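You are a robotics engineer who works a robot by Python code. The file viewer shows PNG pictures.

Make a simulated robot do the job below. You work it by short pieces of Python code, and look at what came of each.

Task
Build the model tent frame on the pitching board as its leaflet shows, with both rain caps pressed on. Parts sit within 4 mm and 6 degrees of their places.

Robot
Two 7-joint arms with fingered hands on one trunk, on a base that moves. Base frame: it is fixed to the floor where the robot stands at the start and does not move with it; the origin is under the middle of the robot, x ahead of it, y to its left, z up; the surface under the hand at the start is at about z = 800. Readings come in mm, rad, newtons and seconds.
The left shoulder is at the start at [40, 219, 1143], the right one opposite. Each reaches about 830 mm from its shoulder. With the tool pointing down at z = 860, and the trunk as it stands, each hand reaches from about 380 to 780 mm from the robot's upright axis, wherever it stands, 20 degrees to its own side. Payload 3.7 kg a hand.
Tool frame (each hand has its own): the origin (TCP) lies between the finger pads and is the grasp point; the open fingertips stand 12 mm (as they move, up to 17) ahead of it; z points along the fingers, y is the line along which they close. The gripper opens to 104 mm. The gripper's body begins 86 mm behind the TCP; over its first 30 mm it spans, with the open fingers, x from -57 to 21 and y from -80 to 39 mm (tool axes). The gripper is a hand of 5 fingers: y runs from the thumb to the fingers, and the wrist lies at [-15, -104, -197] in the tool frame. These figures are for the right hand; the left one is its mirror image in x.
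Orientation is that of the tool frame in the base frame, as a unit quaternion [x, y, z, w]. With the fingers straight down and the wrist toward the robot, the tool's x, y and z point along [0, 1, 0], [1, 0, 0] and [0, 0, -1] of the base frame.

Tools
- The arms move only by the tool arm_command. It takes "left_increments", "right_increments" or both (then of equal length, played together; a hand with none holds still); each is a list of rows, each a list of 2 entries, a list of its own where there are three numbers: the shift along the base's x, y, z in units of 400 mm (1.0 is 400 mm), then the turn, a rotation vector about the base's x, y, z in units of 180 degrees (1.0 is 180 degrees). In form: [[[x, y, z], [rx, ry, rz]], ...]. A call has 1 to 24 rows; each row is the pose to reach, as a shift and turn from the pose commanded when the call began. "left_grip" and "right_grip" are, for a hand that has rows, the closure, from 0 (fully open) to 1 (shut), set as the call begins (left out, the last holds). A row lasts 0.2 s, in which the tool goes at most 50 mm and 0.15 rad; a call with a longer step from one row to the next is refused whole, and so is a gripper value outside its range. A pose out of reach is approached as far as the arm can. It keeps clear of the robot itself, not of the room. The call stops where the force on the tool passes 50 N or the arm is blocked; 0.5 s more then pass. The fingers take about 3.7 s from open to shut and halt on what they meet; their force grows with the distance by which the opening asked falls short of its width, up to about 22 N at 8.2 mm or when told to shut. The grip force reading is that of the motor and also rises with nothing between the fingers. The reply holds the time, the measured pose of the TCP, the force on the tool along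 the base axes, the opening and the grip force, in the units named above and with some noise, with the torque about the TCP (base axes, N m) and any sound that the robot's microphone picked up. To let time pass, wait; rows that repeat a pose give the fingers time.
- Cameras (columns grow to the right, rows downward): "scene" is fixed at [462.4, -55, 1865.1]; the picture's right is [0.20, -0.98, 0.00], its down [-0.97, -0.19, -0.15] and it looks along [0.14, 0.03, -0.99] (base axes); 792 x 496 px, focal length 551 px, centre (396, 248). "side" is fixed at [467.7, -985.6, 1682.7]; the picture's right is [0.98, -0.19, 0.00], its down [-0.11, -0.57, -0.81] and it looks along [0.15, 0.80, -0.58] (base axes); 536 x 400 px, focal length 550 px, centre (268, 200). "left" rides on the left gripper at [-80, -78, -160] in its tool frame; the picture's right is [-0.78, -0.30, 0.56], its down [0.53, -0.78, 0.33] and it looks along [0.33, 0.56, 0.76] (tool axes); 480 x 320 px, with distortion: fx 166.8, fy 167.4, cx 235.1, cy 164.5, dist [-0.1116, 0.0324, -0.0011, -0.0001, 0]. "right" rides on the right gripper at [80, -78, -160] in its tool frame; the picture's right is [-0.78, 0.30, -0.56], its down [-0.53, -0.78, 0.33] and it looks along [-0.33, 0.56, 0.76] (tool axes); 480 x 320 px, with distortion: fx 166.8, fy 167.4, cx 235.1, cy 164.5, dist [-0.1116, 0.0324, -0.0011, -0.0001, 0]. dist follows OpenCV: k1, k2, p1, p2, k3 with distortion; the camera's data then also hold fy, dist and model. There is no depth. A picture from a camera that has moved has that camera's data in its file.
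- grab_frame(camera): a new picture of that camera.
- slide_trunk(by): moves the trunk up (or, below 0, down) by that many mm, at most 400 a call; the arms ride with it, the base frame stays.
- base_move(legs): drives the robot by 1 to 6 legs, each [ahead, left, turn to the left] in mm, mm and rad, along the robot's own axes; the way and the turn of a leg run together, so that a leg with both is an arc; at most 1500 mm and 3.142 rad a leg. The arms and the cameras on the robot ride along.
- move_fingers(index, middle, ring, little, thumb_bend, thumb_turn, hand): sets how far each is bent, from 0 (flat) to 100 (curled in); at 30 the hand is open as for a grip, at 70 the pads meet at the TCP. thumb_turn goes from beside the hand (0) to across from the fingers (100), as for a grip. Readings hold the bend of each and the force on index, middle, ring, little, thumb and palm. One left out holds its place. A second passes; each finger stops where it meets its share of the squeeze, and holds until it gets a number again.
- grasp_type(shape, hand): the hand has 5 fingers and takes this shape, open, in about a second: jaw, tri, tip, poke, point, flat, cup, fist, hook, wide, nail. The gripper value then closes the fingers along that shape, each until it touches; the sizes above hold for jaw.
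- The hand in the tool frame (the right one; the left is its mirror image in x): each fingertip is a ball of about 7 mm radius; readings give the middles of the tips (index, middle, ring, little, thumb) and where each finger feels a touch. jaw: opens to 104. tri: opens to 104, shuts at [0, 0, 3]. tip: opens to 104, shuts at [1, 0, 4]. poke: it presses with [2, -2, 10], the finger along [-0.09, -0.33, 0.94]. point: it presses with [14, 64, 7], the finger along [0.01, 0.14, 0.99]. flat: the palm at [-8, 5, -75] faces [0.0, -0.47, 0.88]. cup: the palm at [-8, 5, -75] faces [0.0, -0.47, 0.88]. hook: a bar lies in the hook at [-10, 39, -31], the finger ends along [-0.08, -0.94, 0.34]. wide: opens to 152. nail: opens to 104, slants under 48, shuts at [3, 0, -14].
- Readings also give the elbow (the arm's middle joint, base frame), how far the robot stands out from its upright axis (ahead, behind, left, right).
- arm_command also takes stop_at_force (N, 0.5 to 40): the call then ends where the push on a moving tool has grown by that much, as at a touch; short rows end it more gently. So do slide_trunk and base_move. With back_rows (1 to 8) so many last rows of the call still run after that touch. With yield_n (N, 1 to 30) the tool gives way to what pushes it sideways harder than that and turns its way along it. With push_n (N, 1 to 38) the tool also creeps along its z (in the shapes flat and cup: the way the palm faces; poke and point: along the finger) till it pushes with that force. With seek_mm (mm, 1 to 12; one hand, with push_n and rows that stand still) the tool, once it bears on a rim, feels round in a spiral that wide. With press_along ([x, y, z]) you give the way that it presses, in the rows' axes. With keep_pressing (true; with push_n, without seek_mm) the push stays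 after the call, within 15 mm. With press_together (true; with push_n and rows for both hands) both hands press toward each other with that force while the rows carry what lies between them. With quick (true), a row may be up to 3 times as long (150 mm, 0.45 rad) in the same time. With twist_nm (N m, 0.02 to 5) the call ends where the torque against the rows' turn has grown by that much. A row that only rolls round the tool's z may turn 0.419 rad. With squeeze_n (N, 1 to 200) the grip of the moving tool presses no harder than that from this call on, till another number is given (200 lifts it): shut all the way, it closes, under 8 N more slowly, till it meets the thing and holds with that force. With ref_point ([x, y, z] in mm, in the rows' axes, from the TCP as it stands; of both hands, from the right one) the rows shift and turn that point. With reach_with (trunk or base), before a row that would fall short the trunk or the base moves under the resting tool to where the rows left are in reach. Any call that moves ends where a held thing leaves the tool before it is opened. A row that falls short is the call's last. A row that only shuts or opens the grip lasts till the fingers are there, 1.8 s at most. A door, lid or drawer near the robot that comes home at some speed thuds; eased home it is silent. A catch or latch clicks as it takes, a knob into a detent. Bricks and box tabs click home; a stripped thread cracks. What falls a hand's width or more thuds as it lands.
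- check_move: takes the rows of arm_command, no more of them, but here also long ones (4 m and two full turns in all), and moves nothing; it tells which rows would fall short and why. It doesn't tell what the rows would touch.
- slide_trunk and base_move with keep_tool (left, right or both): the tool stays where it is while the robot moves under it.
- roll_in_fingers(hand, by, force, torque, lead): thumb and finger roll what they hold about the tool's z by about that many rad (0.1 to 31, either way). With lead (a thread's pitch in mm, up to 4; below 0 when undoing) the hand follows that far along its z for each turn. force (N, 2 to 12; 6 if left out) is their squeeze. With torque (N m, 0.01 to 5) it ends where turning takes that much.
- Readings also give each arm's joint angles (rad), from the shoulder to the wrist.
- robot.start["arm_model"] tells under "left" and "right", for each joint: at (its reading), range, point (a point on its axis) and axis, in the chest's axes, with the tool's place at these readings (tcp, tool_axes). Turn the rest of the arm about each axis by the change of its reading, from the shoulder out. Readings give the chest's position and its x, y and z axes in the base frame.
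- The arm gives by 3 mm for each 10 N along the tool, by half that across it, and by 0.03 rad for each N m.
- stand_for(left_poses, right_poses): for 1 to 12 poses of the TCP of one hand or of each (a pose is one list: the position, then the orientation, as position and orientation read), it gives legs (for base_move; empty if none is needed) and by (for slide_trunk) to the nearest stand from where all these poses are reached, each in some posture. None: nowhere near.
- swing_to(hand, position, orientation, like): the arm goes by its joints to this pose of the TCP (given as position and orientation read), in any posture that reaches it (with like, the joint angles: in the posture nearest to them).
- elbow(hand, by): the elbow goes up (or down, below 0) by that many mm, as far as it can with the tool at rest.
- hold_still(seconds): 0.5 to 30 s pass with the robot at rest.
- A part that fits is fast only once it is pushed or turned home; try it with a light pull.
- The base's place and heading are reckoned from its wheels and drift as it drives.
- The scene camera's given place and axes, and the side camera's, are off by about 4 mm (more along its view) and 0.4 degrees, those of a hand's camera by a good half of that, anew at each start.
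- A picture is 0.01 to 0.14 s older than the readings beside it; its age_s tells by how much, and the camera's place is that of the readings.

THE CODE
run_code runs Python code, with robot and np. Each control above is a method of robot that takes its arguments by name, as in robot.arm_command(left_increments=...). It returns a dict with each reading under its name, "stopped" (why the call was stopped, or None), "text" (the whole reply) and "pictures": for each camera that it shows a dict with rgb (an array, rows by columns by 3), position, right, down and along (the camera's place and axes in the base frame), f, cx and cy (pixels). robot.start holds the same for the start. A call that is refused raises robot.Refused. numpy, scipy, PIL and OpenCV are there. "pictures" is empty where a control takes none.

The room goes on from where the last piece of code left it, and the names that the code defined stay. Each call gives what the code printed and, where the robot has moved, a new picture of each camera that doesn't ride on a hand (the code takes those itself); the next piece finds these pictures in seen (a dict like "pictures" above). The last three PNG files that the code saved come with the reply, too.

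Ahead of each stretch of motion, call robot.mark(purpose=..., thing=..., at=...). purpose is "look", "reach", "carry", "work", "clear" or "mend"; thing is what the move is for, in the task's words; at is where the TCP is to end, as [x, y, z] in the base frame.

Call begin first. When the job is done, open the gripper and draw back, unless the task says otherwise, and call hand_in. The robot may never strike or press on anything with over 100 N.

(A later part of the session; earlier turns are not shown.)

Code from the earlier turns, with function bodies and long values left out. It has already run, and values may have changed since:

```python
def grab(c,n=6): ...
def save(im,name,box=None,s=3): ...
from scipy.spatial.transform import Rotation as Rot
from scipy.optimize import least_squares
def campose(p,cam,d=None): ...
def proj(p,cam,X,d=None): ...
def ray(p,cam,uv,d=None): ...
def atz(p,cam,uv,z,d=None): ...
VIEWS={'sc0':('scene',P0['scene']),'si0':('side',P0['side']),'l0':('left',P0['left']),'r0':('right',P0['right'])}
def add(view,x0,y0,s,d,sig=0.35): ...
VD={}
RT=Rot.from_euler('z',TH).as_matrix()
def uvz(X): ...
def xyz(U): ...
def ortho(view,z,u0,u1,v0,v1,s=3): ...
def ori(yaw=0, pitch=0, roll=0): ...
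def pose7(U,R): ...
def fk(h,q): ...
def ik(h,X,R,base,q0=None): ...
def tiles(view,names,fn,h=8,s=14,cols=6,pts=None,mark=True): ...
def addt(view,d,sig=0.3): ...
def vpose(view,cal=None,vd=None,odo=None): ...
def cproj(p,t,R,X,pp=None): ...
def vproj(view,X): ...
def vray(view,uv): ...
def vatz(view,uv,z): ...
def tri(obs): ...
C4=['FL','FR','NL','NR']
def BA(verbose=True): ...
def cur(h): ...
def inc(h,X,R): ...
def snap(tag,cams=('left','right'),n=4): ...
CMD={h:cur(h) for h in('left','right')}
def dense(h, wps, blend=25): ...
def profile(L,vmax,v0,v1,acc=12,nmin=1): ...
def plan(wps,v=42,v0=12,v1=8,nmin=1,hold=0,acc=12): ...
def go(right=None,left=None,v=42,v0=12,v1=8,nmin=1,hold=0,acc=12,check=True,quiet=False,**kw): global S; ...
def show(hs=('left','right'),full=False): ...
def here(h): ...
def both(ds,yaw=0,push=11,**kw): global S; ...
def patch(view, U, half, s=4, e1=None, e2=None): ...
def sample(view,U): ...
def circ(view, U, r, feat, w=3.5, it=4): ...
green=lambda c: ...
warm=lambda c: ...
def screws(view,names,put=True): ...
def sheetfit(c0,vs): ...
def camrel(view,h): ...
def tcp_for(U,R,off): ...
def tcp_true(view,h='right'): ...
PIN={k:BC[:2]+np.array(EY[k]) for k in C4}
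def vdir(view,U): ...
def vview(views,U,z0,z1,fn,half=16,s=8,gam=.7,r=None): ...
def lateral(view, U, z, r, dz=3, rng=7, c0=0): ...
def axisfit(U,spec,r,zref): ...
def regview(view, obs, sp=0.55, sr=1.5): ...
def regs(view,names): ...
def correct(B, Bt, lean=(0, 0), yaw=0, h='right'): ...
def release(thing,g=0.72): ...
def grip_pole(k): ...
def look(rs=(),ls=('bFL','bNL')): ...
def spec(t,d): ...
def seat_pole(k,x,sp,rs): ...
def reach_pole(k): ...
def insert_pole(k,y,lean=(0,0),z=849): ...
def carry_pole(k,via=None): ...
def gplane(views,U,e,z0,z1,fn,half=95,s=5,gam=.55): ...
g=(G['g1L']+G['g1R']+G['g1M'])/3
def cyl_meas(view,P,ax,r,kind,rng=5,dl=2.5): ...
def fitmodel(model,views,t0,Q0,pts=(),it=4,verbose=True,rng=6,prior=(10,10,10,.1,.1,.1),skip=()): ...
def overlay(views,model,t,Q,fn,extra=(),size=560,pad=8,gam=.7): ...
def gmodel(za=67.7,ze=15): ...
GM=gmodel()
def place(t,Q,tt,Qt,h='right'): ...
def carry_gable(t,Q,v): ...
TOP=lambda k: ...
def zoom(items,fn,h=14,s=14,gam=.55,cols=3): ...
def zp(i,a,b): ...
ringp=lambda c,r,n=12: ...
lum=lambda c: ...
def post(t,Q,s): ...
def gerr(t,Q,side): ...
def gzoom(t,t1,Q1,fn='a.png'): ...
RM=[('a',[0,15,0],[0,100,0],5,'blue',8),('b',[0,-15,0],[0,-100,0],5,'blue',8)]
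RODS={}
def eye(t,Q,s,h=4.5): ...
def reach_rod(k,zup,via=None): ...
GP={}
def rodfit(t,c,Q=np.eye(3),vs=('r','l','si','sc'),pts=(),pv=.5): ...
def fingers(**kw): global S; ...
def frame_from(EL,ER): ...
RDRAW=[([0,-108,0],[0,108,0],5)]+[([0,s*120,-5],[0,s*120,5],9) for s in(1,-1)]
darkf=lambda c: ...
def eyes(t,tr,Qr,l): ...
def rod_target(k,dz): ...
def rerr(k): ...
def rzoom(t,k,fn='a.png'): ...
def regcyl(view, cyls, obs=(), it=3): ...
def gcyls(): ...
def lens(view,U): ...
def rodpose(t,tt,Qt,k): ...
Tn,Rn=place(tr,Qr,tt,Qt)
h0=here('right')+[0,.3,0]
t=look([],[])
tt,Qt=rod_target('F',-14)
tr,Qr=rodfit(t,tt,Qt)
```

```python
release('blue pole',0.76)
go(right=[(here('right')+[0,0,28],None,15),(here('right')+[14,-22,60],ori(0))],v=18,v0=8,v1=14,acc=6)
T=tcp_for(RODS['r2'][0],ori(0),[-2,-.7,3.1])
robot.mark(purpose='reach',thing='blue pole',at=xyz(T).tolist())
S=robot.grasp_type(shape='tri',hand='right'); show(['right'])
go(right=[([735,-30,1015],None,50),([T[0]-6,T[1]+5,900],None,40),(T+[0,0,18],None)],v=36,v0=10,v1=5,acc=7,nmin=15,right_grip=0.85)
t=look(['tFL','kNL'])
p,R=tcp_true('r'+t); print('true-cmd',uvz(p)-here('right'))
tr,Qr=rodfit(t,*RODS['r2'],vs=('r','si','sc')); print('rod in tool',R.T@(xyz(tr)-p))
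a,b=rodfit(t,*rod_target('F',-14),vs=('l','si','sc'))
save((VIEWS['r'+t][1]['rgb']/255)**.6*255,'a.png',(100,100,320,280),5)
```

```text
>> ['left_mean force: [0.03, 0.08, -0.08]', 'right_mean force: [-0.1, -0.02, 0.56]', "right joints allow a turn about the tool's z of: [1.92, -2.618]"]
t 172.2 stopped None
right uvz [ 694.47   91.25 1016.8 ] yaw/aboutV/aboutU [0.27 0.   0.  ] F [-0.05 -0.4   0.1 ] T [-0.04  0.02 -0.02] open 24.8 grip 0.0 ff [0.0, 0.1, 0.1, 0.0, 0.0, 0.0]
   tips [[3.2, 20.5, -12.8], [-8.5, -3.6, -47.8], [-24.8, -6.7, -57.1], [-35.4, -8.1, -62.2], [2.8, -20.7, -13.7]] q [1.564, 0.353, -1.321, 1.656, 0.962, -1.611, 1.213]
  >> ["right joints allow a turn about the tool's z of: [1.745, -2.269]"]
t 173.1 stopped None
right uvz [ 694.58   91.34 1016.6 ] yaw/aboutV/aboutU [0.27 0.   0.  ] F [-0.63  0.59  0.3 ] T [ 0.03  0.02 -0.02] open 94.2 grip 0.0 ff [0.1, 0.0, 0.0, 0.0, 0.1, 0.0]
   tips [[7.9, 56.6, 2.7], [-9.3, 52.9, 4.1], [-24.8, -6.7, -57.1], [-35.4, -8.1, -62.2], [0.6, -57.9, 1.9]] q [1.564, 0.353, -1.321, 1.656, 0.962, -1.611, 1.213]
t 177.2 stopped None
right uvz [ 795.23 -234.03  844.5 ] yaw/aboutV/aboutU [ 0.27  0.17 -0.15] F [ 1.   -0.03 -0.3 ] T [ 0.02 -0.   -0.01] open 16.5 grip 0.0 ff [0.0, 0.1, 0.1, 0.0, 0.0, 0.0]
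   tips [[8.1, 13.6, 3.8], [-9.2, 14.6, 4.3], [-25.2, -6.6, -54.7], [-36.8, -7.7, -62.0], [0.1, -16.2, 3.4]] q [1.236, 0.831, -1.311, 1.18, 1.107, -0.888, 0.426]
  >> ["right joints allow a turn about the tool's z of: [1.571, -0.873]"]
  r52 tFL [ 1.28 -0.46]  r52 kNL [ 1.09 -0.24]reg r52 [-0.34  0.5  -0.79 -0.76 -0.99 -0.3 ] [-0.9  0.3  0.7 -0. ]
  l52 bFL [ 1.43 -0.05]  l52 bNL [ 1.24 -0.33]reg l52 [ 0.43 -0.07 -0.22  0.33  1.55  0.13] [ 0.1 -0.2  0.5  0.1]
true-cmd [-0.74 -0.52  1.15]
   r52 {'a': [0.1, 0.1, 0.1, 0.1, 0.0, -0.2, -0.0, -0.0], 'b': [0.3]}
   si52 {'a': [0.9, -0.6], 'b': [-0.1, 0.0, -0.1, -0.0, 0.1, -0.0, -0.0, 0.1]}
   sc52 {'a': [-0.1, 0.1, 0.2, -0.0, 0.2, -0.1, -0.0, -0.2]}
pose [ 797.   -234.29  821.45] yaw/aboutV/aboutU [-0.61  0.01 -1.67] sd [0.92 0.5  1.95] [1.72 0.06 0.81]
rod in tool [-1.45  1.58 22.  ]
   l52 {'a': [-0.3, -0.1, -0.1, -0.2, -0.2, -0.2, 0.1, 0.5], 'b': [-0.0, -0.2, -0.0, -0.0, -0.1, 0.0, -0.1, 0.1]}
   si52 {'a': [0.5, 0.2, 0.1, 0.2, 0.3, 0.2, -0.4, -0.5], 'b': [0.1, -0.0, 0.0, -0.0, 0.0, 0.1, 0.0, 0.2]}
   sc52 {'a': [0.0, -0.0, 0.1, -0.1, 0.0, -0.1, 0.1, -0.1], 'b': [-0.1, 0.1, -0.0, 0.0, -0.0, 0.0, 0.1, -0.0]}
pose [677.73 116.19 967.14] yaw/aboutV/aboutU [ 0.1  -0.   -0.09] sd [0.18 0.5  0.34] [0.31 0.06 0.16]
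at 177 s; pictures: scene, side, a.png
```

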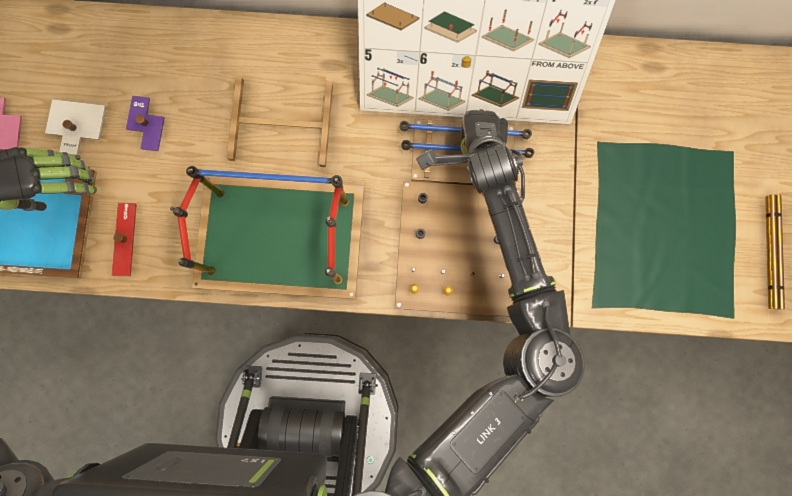

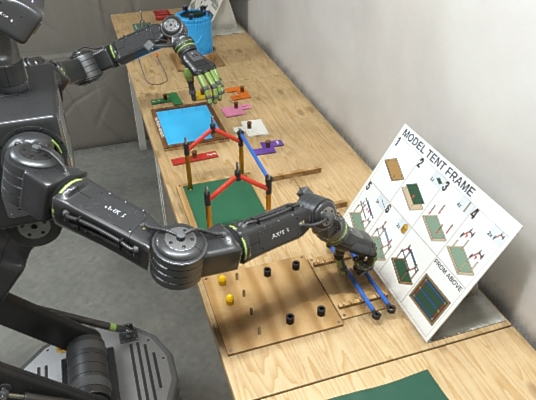

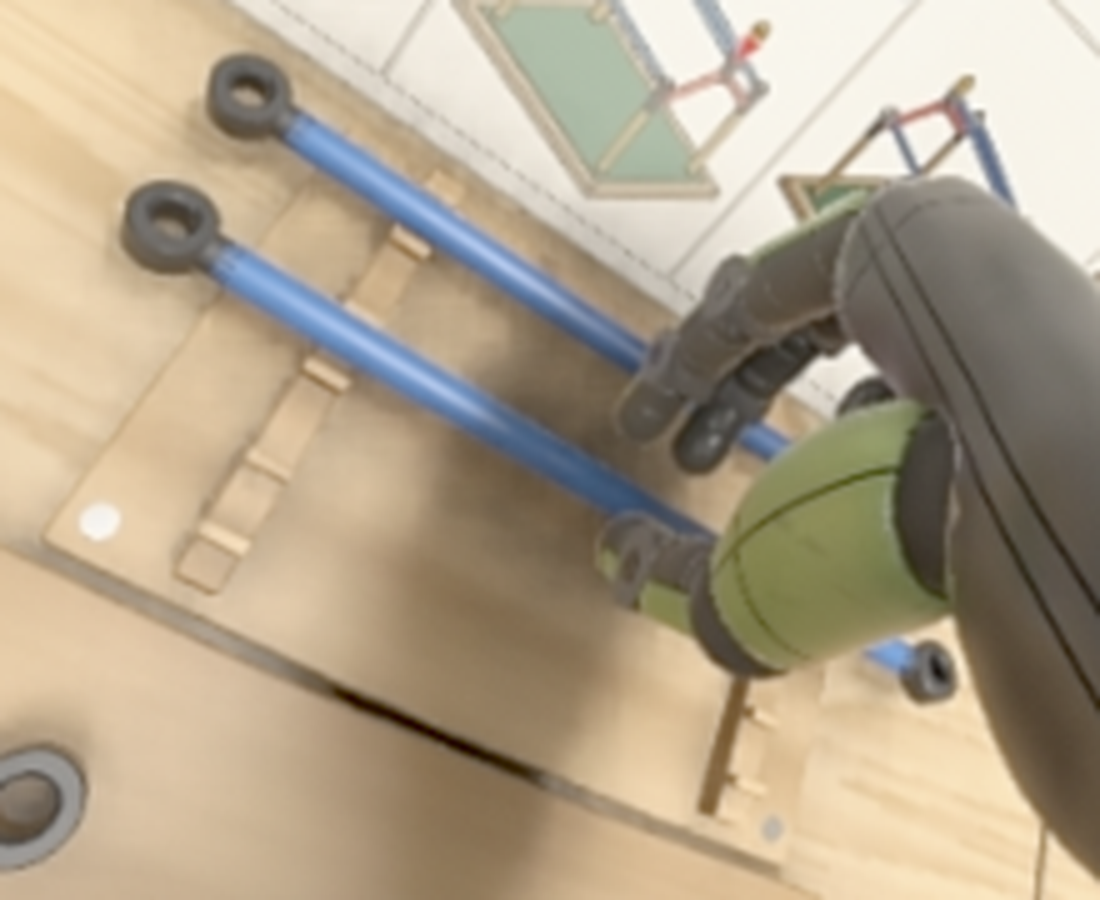

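```python
import inspect
print(here('right'), T, CMD)
print(S['text'])
```

```text
[ 796.21 -232.29  842.3 ] [ 796.21 -232.29  824.3 ] {'left': (array([557.68, 508.22, 990.  ]), array([[ 0.89,  0.45,  0.12],
       [ 0.46, -0.86, -0.23],
       [-0.  ,  0.26, -0.97]])), 'right': (array([ 819.94, -124.95,  842.3 ]), array([[-0.13,  0.99, -0.  ],
       [ 0.99,  0.13,  0.  ],
       [ 0.  , -0.  , -1.  ]]))}
time_s: 177.2
left_position: [556.8, 507.2, 989.0]
left_orientation: [0.963, 0.237, 0.029, 0.127]
left_force: [0.6, -0.4, 0.1]
left_ft_torque: [-0.01, 0.0, -0.01]
left_opening: 83.1
left_finger_force: 0.2
left_shape: jaw
left_bend: [38.0, 38.0, 38.0, 38.0, 38.0, 98.0]
left_finger forces: [0.1, 0.0, 0.0, 0.0, 0.0, 0.0]
left_fingertips: [[-6.6, 48.8, 3.9], [11.5, 49.4, 3.3], [26.5, 48.7, -0.1], [43.2, 49.8, -14.5], [0.0, -48.8, 2.8]]
left_joint angles: [0.827, 1.126, -0.49, 1.564, 1.995, -1.401, -0.932]
left_elbow: [221.8, 651.7, 1056.3]
right_position: [819.2, -126.8, 844.5]
right_orientation: [0.657, 0.754, -0.002, 0.0]
right_force: [1.0, 0.1, -0.3]
right_ft_torque: [0.02, 0.0, -0.01]
right_opening: 16.5
right_finger_force: 0.0
right_shape: tri
right_bend: [64.0, 64.0, 95.0, 96.0, 63.0, 100.0]
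right_finger forces: [0.0, 0.1, 0.1, 0.0, 0.0, 0.0]
right_fingertips: [[8.1, 13.6, 3.8], [-9.2, 14.6, 4.3], [-25.2, -6.6, -54.7], [-36.8, -7.7, -62.0], [0.1, -16.2, 3.4]]
right_joint angles: [1.236, 0.831, -1.311, 1.18, 1.107, -0.888, 0.426]
right_elbow: [446.7, -267.5, 1071.5]
right joints allow a turn about the tool's z of: [1.571, -0.873]
trunk travel left (down, up): [-377.0, 94.0]
robot x, y, heading: [135.5, 131.0, 0.136]
stands out: [700.0, 358.0, 570.0, 509.0]
chest position: [135.6, 132.5, 1139.6]
chest axes: [[0.9907, 0.1362, -0.0022], [-0.1362, 0.9907, -0.0003], [0.0021, 0.0006, 1.0]]
at 177 s; pictures: none, as the robot has not moved
```

```python
T2=T+np.array([0.6,0.3,-1.0])
robot.mark(purpose='reach',thing='blue pole',at=xyz(T2).tolist())
go(right=[(T2,ori(0))],v=8,v0=6,v1=3,stop_at_force=4)
t=look([],[])
print(t, uvz(np.array(S['right_position'])), S['right_finger forces'])
save(VIEWS['r'+t]['rgb'] if isinstance(VIEWS['r'+t],dict) else VIEWS['r'+t],'a.png',(120,60,400,300),4)
```

```text
t 178.4 stopped None
right uvz [ 796.05 -232.42  823.9 ] yaw/aboutV/aboutU [0.27 0.16 0.01] F [-0.3  -0.77  0.2 ] T [ 0.03 -0.02 -0.01] open 16.5 grip 0.0 ff [0.0, 0.1, 0.0, 0.0, 0.0, 0.0]
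   tips [[8.1, 13.6, 3.8], [-9.2, 14.6, 4.3], [-25.2, -6.6, -54.7], [-36.8, -7.7, -62.0], [0.1, -16.2, 3.4]] q [1.201, 0.812, -1.312, 1.15, 1.093, -0.85, 0.428]
  >> ["right joints allow a turn about the tool's z of: [1.571, -0.873]"]
53 [ 796.05 -232.42  823.9 ] [0.0, 0.1, 0.0, 0.0, 0.0, 0.0]
Traceback (most recent call last):
  File "code79", line 6, in <module>
    save(VIEWS['r'+t]['rgb'] if isinstance(VIEWS['r'+t],dict) else VIEWS['r'+t],'a.png',(120,60,400,300),4)
    ~~~~^^^^^^^^^^^^^^^^^^^^^^^^^^^^^^^^^^^^^^^^^^^^^^^^^^^^^^^^^^^^^^^^^^^^^^^^^^^^^^^^^^^^^^^^^^^^^^^^^^^
  File "code2", line 18, in save
    I=Image.fromarray(np.clip(np.asarray(im),0,255).astype(np.uint8))
                      ~~~~~~~^^^^^^^^^^^^^^^^^^^^^^
TypeError: '>=' not supported between instances of 'str' and 'int'
at 178 s; pictures: scene, side
```

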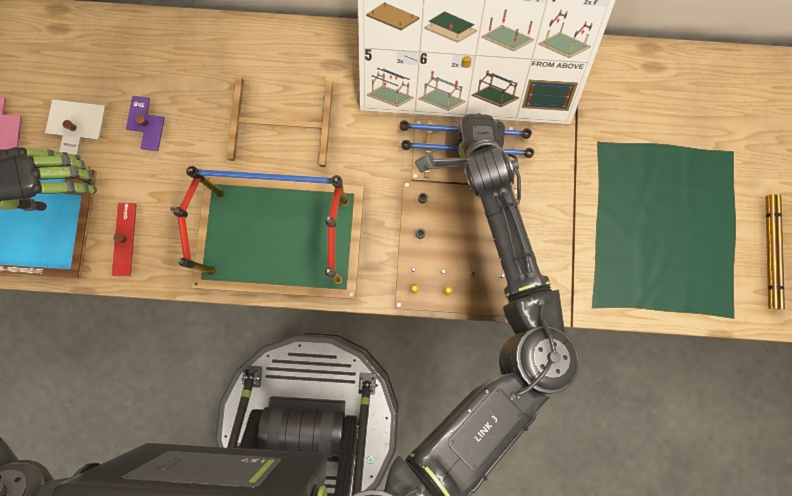

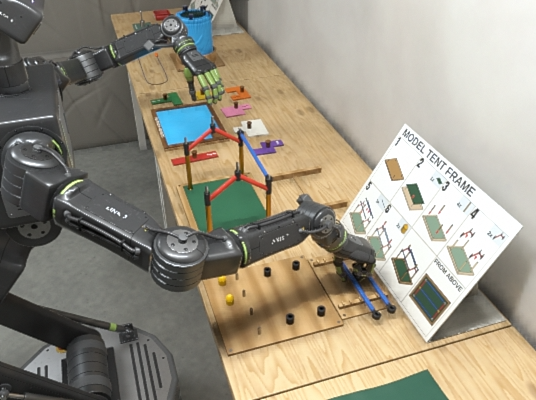

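```python
a_,b_=rodfit('53',RODS['r2'][0],vs=('r','si','sc'))
tt_,Rt_=tcp_true('r53'); print(uvz(tt_), Rt_.T@(xyz(a_)-tt_))
save(VIEWS['r53'][1]['rgb'],'a.png',(120,60,400,300),3)
go(right=[(here('right'),None)],nmin=1,right_grip=1.0,squeeze_n=6,check=False)
print([l for l in S['text'].split('\n') if 'touch' in l])
```

```text
r53 {'a': [-0.1, -0.1, -0.0, -0.0, -0.0, -0.1, -0.0, -0.1], 'b': [1.3, 0.1]}
   si53 {'a': [0.2, 1.2], 'b': [-0.4, -0.1, -0.3, -0.1, 0.1, -0.1, 0.0, 0.1]}
   sc53 {'a': [-0.1, 0.1, -0.0, 0.1, -0.2, 0.2, 0.1], 'b': [-0.4, -0.1, 0.2]}
pose [ 797.31 -234.29  821.09] yaw/aboutV/aboutU [ 0.21 -0.   -0.  ] sd [0.63 0.5  1.37] [1.09 0.06 0.5 ]
[ 796.14 -230.53  823.9 ] [-3.77  1.15  2.82]
t 179.7 stopped None
right uvz [ 796.03 -232.62  823.8 ] yaw/aboutV/aboutU [ 0.27  0.17 -0.15] F [-0.71 -0.01  0.1 ] T [ 0.03  0.03 -0.01] open 6.4 grip 5.9 ff [2.6, 3.7, 0.0, 0.0, 6.2, 0.0]
   tips [[8.5, 8.7, 4.1], [-7.7, 7.3, 3.8], [-25.0, -8.0, -59.8], [-36.2, -7.5, -65.5], [0.5, -12.2, 3.2]] q [1.201, 0.812, -1.312, 1.15, 1.093, -0.848, 0.428]
  >> ['left_mean force: [0.03, 0.08, -0.02]', 'right_mean force: [0.23, -0.13, 0.22]', 'right_touch: [[7.7, 4.3, 2.9], [-8.0, 3.7, 3.8], -, -, [0.5, -5.6, 2.4]]', "right joints allow a turn about the tool's z of: [1.571, -0.873]"]
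['right_touch: [[7.7, 4.3, 2.9], [-8.0, 3.7, 3.8], -, -, [0.5, -5.6, 2.4]]']
at 180 s; pictures: scene, side, a.png
```

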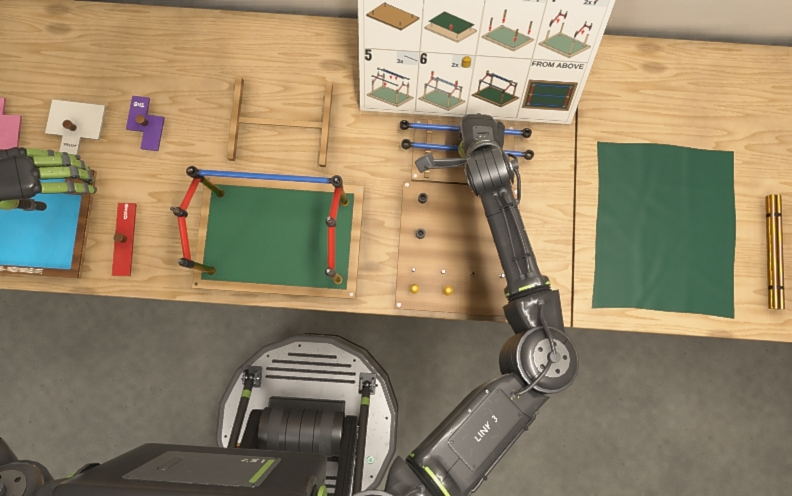

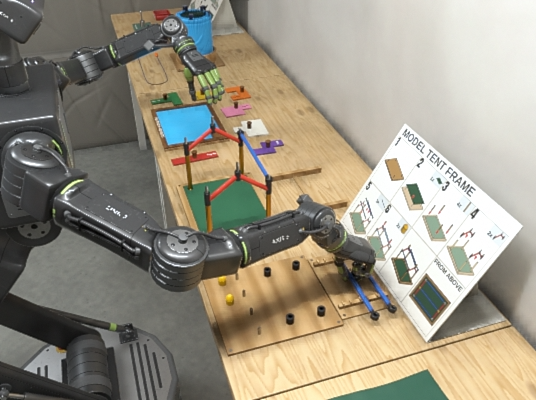

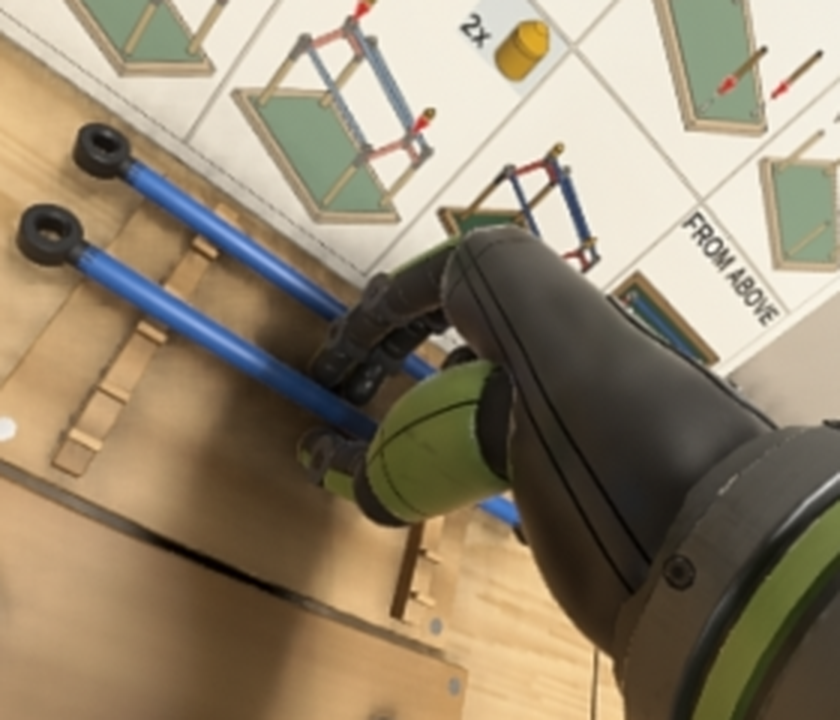

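```python
robot.mark(purpose='carry',thing='blue pole',at=xyz(rod_target('N',13)[0]+[0,2,3]).tolist())
P0=here('right').copy()
go(right=[(P0+[0,0,40],None)],v=12,v0=3,v1=10,acc=3)
print([l for l in S['text'].split('\n') if 'touch' in l])
t=look([],[])
a_,b_=rodfit(t,RODS['r2'][0]+[0,0,40],vs=('r','si','sc'))
overlay(['r'+t,'si'+t,'sc'+t],RDRAW,a_,b_,'a.png')
```

```text
t 181.5 stopped None
right uvz [ 796.07 -231.52  864.2 ] yaw/aboutV/aboutU [0.27 0.   0.  ] F [-0.49 -0.64 -0.5 ] T [-0.02 -0.04 -0.02] open 5.2 grip 6.3 ff [2.5, 3.6, 0.0, 0.0, 6.1, 0.0]
   tips [[8.5, 8.8, 4.5], [-7.7, 7.3, 3.8], [-24.6, -4.2, -65.5], [-37.1, -5.4, -69.9], [0.5, -12.2, 3.2]] q [1.257, 0.838, -1.285, 1.203, 1.108, -0.937, 0.424]
  >> ['right_touch: [[9.8, 3.7, 2.9], [-7.5, 3.1, 2.6], -, -, [-0.5, -5.8, 1.7]]', "right joints allow a turn about the tool's z of: [1.571, -0.873]"]
['right_touch: [[9.8, 3.7, 2.9], [-7.5, 3.1, 2.6], -, -, [-0.5, -5.8, 1.7]]']
   r54 {'a': [0.1, 0.0, 0.1, 0.1, 0.1, -0.0, -0.0, -0.1], 'b': [0.3, -0.4]}
   si54 {'b': [0.4, 0.1, -0.0, -0.1, -0.1, -0.1, 0.3]}
   sc54 {'a': [-0.1, -0.1, 0.0, -0.1, 0.0, 0.0, 0.0], 'b': [0.3, -0.3]}
pose [ 795.27 -234.29  862.48] yaw/aboutV/aboutU [0.09 0.   4.14] sd [0.77 0.5  1.63] [1.29 0.06 0.6 ]
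at 181 s; pictures: scene, side, a.png
```

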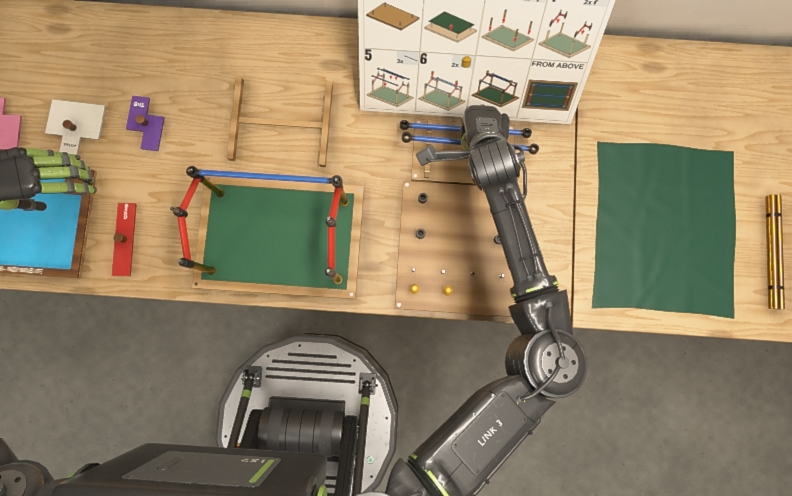

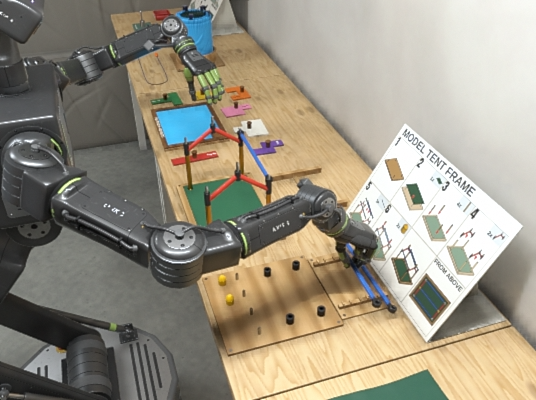

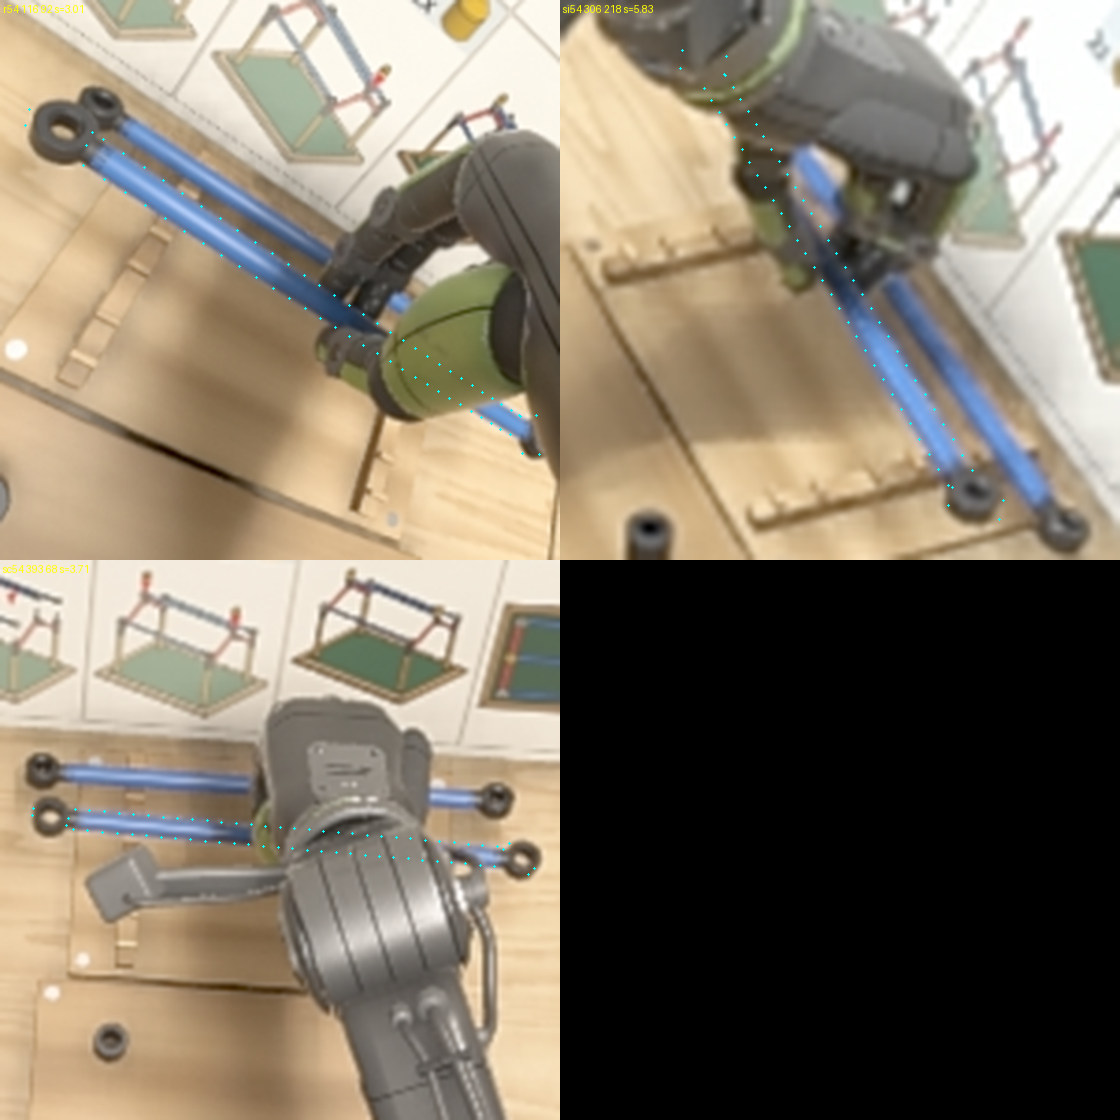

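```python
t=look([],[])
a2,b2=rodfit(t,a_,b_,vs=('r','si','sc'))
g=robot.grab_frame(camera='right'); print(g['time_s'],[l for l in g['text'].split('\n') if 'touch' in l or 'right_finger' in l])
print(np.abs(VIEWS['r55'][1]['rgb'].astype(float)-VIEWS['r54'][1]['rgb']).mean())
tt,Qt=rod_target('N',13)
U_,R_=place(a2,b2,tt,Qt); print(U_, Rot.from_matrix(RT.T@R_@ori(0).T@RT).as_euler('zyx',degrees=True))
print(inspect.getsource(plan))
path=[(np.array([770,-215,1000.]),CMD['right'][1],80),(np.array([535,-120,1050.]),R_,80),(U_+[0,0,45],R_,30),(U_,R_)]
rows,end=plan(dict(left=None,right=path),38,10,6,1,0,10); print(len(rows['right_increments'])); print(robot.check_move(**rows)['text'])
```

```text
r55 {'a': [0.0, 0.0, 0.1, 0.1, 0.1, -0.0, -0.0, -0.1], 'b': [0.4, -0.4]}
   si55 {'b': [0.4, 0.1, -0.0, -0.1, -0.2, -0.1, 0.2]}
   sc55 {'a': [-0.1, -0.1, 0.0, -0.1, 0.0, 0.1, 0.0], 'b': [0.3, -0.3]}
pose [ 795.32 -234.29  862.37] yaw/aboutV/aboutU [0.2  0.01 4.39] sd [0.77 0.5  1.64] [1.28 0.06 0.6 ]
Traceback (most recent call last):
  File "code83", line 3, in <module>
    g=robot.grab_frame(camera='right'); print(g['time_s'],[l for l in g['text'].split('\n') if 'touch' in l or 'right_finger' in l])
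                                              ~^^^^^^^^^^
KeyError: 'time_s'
at 181 s; pictures: none, as the robot has not moved
```

```python
for v in ('r54','r55'): print(lens(v,a2+b2@[0,120,0]))
tt,Qt=rod_target('N',13)
U_,R_=place(a2,b2,tt,Qt); print(U_, Rot.from_matrix(RT.T@R_@ori(0).T@RT).as_euler('zyx',degrees=True))
path=[(np.array([770,-215,1000.]),CMD['right'][1],80),(np.array([535,-120,1050.]),R_,80),(U_+[0,0,45],R_,30),(U_,R_)]
rows,end=plan(dict(left=None,right=path),38,10,6,1,0,10); print(len(rows['right_increments'])); print(robot.check_move(**rows)['text'])
```

```text
[136.91 136.  ]
[136.9  136.01]
[529.08 118.43 994.75] [-0.19  0.   -4.39]
21
every row is in reach
right fingertips at the last pose, as now bent (base frame): [[516.0, 197.0, 990.0], [518.0, 180.0, 991.0], [507.0, 167.0, 1062.0], [507.0, 155.0, 1067.0], [497.0, 185.0, 991.0]]
at 181 s; pictures: scene, side
```

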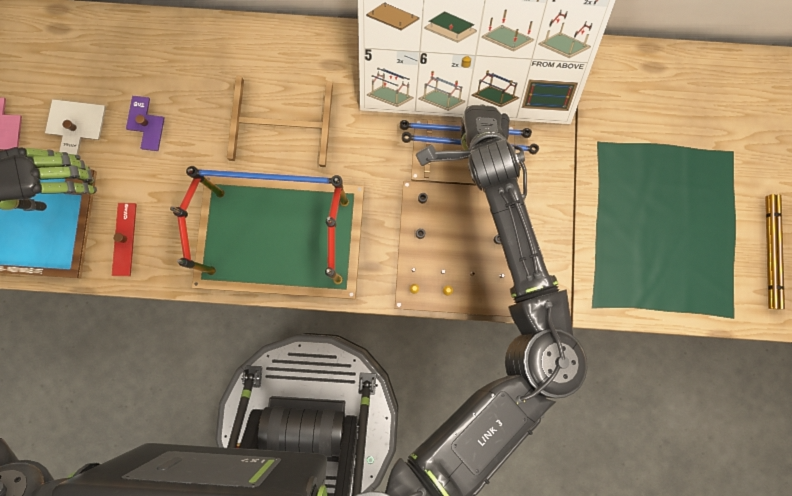

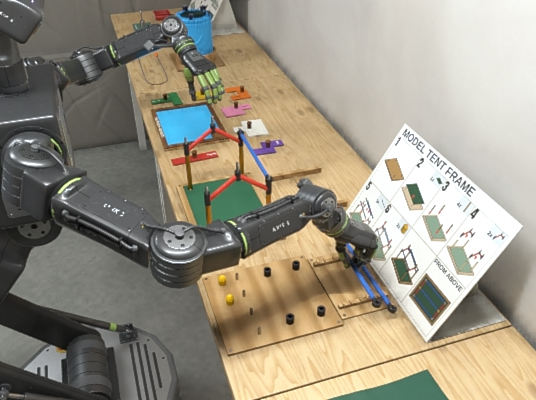

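```python
tt,Qt=rod_target('N',16)
U_,R_=place(a2,b2,tt,Qt)
path=[(np.array([745,-220,960.]),CMD['right'][1],80),(np.array([530,-155,1035.]),R_,80),(U_+[0,0,35],R_,30),(U_,R_)]
go(right=path,v=38,v0=10,v1=6,acc=8)
print([l for l in S['text'].split('\n') if 'touch' in l])
t=look([],[]); print(lens('r'+t,tt+Qt@[0,120,0]))
tr,Qr=rodpose(t,tt,Qt,'N'); rerr('N'); rzoom(t,'N')
```

```text
t 186.7 stopped None
right uvz [526.6  116.27 995.1 ] yaw/aboutV/aboutU [ 0.34  0.29 -4.2 ] F [-1.19  0.16 -0.2 ] T [ 0.01 -0.   -0.02] open 5.5 grip 6.5 ff [3.2, 3.3, 0.0, 0.0, 6.6, 0.1]
   tips [[8.5, 8.8, 4.5], [-9.4, 8.1, 4.2], [-24.6, -4.2, -65.5], [-37.1, -5.4, -69.9], [1.0, -11.9, 3.2]] q [1.862, 0.274, -1.625, 2.157, 1.222, -1.688, 1.84]
  >> ['right_touch: [[8.6, 3.9, 2.7], [-8.3, 2.8, 3.7], -, -, [1.6, -6.7, 1.5]]', "right joints allow a turn about the tool's z of: [1.745, -4.363]"]
['right_touch: [[8.6, 3.9, 2.7], [-8.3, 2.8, 3.7], -, -, [1.6, -6.7, 1.5]]']
[136.61 132.54]
regcyl r56 [-0.7   0.19 -0.78 -0.66 -0.33  0.13] 25 rms 0.53
regcyl l56 [ 0.64 -0.17  0.04  0.13  0.7  -0.17] 44 rms 0.42
   r56 {'a': [-0.0, -0.0, -0.1, -0.1, -0.0, 0.1, 0.1, 0.2], 'b': [0.2, 0.3], 'pt': [0.7, -0.2]}
   l56 {'a': [-0.8, -0.2, -0.1, -0.0, 0.1, 0.3, 0.4, 0.2], 'b': [-0.4, -0.5, -0.5, -0.5, -0.7, -0.6, -0.5]}
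   si56 {'b': [-0.2, -0.3, -0.1, -0.0, 0.0, 0.1, 0.2, 0.3]}
   sc56 {'a': [-0.2, -0.1, -0.2], 'b': [0.8, -0.0, 0.0, -0.0, -0.0, 0.1, 0.2], 'pt': [-1.4, -0.0]}
pose [525.93 116.75 995.26] yaw/aboutV/aboutU [-2.17  0.04 -2.12] sd [0.17 0.76 0.55] [0.42 0.06 0.12]
L eye centre - pin tip [ 2.9  -0.06  9.83]
R eye centre - pin tip [-6.21  1.41 18.69]
at 187 s; pictures: scene, side, a.png
```

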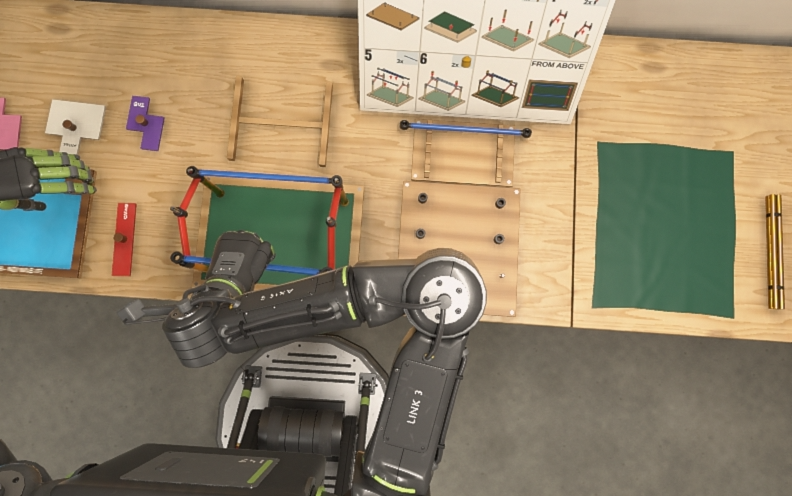

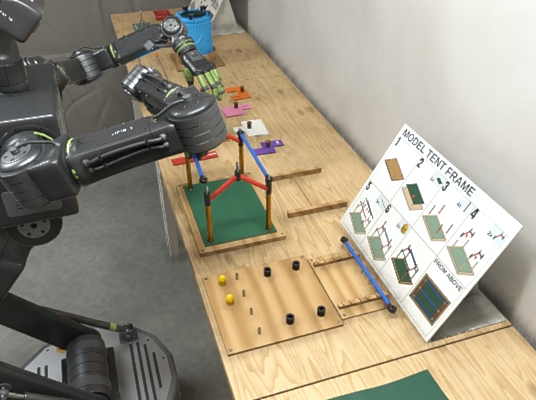

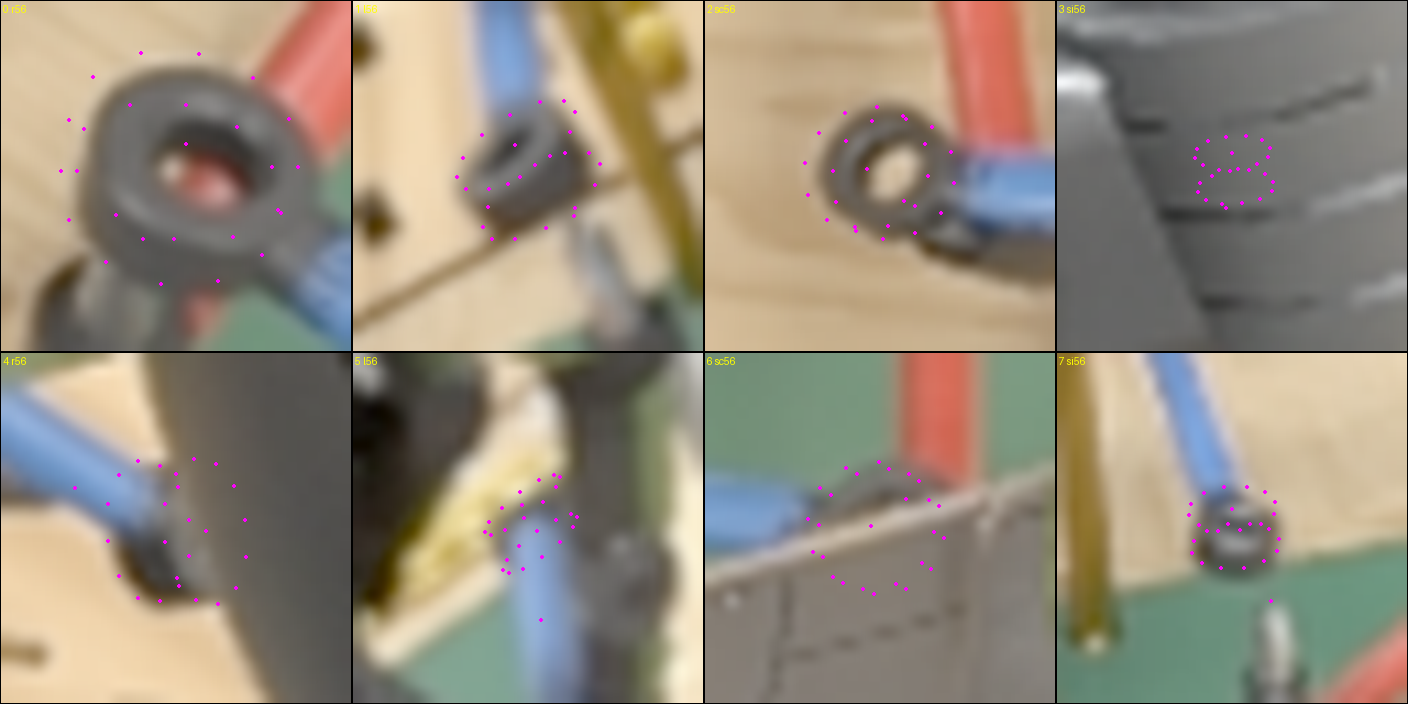

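```python
def rodpose2(t,tt,Qt,use=(('sc',1),),extra=()):
    vs=[v+t for v in('r','l','si','sc')]
    a,b=fitmodel(RM,vs,tt,Qt,prior=(10,2,10,.1,.001,.1),rng=8,verbose=False)
    pe=list(extra)
    for v,s in use:
        uv=lens(v+t,a+b@[0,s*120,0])
        if uv is not None: pe.append((v+t,[0,s*120,0],uv,.2 if v=='sc' else .4))
    return fitmodel(RM,vs,a,b,prior=(10,4,10,.1,.001,.1),pts=pe,rng=4)
tr,Qr=rodpose2(t,tr,Qr); rerr('N'); rzoom(t,'N')
```

```text
   r56 {'a': [-0.1, -0.1, -0.2, -0.2, -0.1, 0.0, 0.1, 0.1], 'b': [0.2, 0.1]}
   l56 {'a': [-0.8, -0.4, -0.1, -0.1, 0.1, 0.2, 0.3, 0.3], 'b': [-0.4, -0.5, -0.5, -0.5, -0.7, -0.6, -0.6]}
   si56 {'b': [-0.3, -0.3, -0.0, -0.0, 0.0, 0.1, 0.2, 0.3]}
   sc56 {'a': [-0.4, -0.2, -0.2], 'b': [0.5, -0.1, 0.0, 0.1, 0.0, 0.2, 0.0], 'pt': [-0.0, 0.1]}
pose [525.88 114.44 995.26] yaw/aboutV/aboutU [-2.17  0.04 -2.01] sd [0.17 0.5  0.53] [0.39 0.06 0.12]
L eye centre - pin tip [ 2.85 -2.36 10.05]
R eye centre - pin tip [-6.26 -0.91 18.47]
at 187 s; pictures: a.png
```

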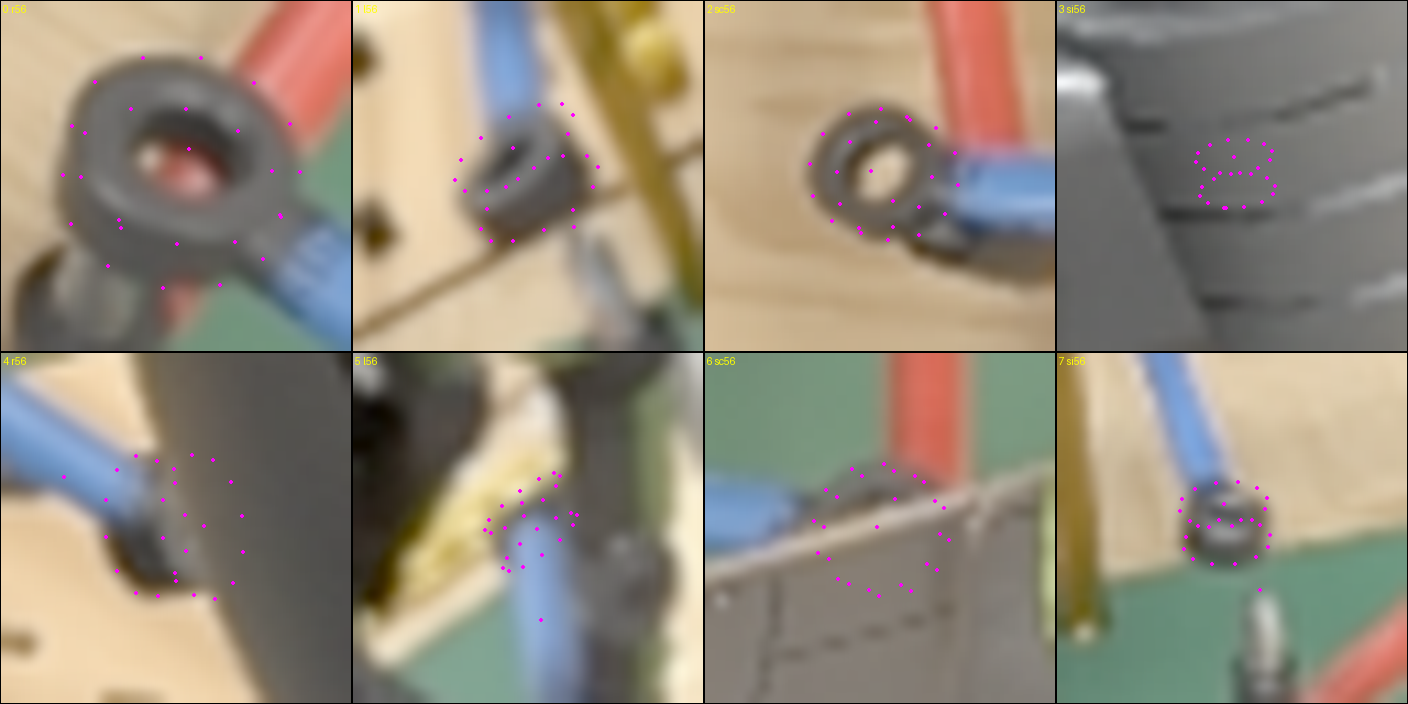

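```python
tt,Qt=rod_target('N',7)
U_,R_=place(tr,Qr,tt,Qt)
go(right=[(U_,R_)],v=6,v0=4,v1=3)
print([l for l in S['text'].split('\n') if 'touch' in l])
t=look([],[]); regcyl('r'+t,gcyls()); regcyl('l'+t,gcyls())
tr,Qr=rodpose2(t,tt,Qt); rerr('N'); rzoom(t,'N')
```

```text
t 187.9 stopped None
right uvz [529.64 119.4  990.7 ] yaw/aboutV/aboutU [ 2.05  0.29 -2.5 ] F [-0.34  0.45 -1.3 ] T [-0.04  0.01 -0.03] open 5.5 grip 5.6 ff [3.3, 3.3, 0.1, 0.1, 6.6, 0.1]
   tips [[8.5, 8.8, 4.5], [-9.4, 8.1, 4.2], [-24.6, -4.2, -65.5], [-37.1, -5.4, -69.9], [1.0, -11.9, 3.2]] q [1.841, 0.298, -1.628, 2.173, 1.185, -1.648, 1.822]
  >> ['right_touch: [[8.6, 3.4, 2.9], [-7.6, 3.2, 3.6], -, -, [1.8, -5.8, 2.2]]', "right joints allow a turn about the tool's z of: [1.745, -4.363]"]
['right_touch: [[8.6, 3.4, 2.9], [-7.6, 3.2, 3.6], -, -, [1.8, -5.8, 2.2]]']
regcyl r57 [-1.15 -0.46 -0.34  0.36 -0.56  0.29] 27 rms 0.61
regcyl l57 [ 0.58 -0.18 -0.03  0.08  1.1   0.27] 43 rms 0.49
   r57 {'a': [-0.1, -0.1, -0.2, -0.2, -0.1, 0.0, 0.1, 0.1], 'b': [-0.1, 0.1]}
   l57 {'a': [0.0, -0.0, 0.0, 0.1, 0.4, 0.3, 0.2], 'b': [-0.8, -0.3, -0.3, -0.3, -0.2, -0.0, -0.1]}
   si57 {'b': [-0.2, -0.3, -0.1, 0.0, 0.0, 0.0, 0.1, 0.0]}
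   sc57 {'a': [-0.5, -0.3, -0.1, -0.2], 'b': [0.6, 0.1, 0.2, 0.2, 0.0, -0.0, -0.1], 'pt': [-0.0, 0.1]}
pose [527.91 116.75 989.42] yaw/aboutV/aboutU [-0.36  0.   -0.51] sd [0.16 0.47 0.52] [0.39 0.06 0.11]
L eye centre - pin tip [1.1  0.1  7.34]
R eye centre - pin tip [-0.45  1.25  9.49]
at 188 s; pictures: scene, side, a.png
```

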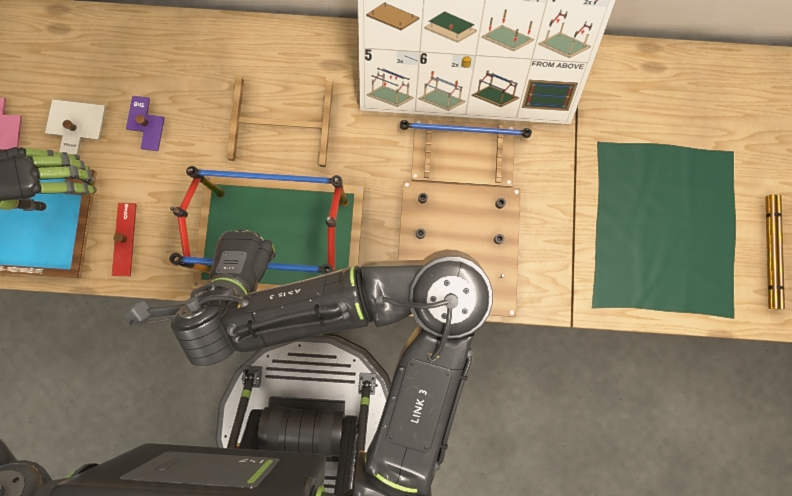

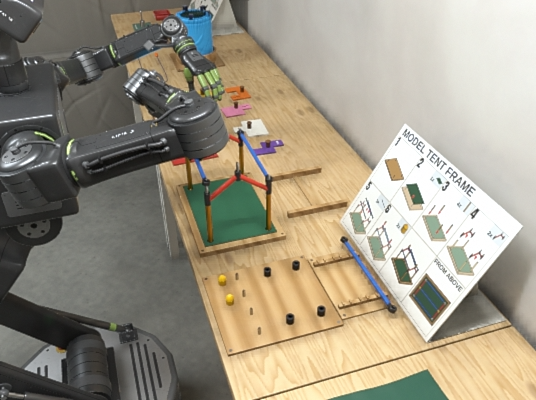

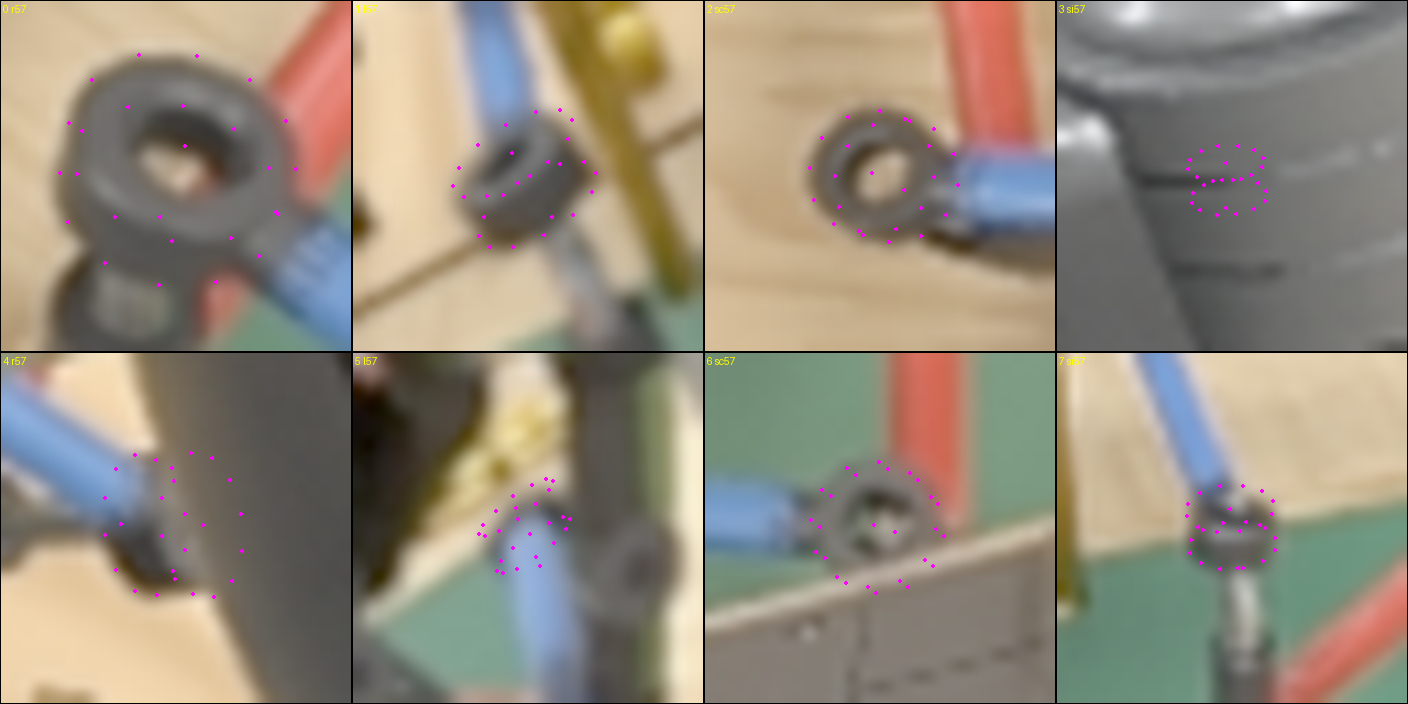

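```python
tt,Qt=rod_target('N',4)
U_,R_=place(tr,Qr,tt,Qt)
go(right=[(U_,R_,2),(U_+[0,0,-19.5],R_)],v=3,v0=3,v1=2,stop_at_force=3)
print([l for l in S['text'].split('\n') if 'touch' in l])
t=look([],[]); regcyl('r'+t,gcyls()); regcyl('l'+t,gcyls())
tt,Qt=rod_target('N',-14)
tr,Qr=rodpose2(t,tt,Qt,use=()); rerr('N'); rzoom(t,'N')
```

```text
t 190.2 stopped None
right uvz [530.78 118.84 967.3 ] yaw/aboutV/aboutU [ 2.62  0.26 -2.01] F [-0.05 -0.4   0.5 ] T [-0.   -0.02  0.04] open 2.6 grip 5.7 ff [2.4, 2.9, 0.0, 0.0, 5.3, 0.1]
   tips [[8.5, 8.8, 4.5], [-9.3, 7.6, 3.7], [-24.6, -4.2, -65.5], [-37.1, -5.4, -69.9], [0.1, -10.7, 3.1]] q [1.792, 0.3, -1.674, 2.185, 1.114, -1.623, 1.841]
  >> ['right_touch: [[9.2, 4.1, 2.7], [-8.9, 3.3, 1.9], -, -, [0.7, -4.7, 0.8]]', "right joints allow a turn about the tool's z of: [1.745, -4.363]"]
['right_touch: [[9.2, 4.1, 2.7], [-8.9, 3.3, 1.9], -, -, [0.7, -4.7, 0.8]]']
regcyl r58 [-1.45  0.35 -1.49 -0.75 -0.11 -0.25] 28 rms 0.81
regcyl l58 [ 1.75 -0.53 -0.31  0.51  0.91  0.63] 44 rms 0.52
   r58 {'a': [0.2, -0.1, -0.1, -0.1, -0.0, 0.1, 0.1, 0.1], 'b': [0.9, -0.2, 0.0]}
   l58 {'a': [-0.2, -0.5, -0.4, -0.3, -0.3, -0.5, -0.7], 'b': [1.1, 0.7, 0.6, 0.8, 1.0, 1.2]}
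   si58 {'b': [-1.2, -0.9, -0.5, -0.5, -0.5, -0.6, -0.6, 0.3]}
   sc58 {'a': [0.5, 0.3, 0.5, 0.5], 'b': [0.0, -0.2, -0.1, -0.2, -0.2, -0.2]}
pose [529.04 116.07 965.79] yaw/aboutV/aboutU [0.21 0.   0.33] sd [0.22 4.   0.6 ] [0.48 0.06 0.18]
L eye centre - pin tip [  1.03  -0.57 -14.53]
R eye centre - pin tip [  1.88   0.57 -15.9 ]
at 190 s; pictures: scene, side, a.png
```

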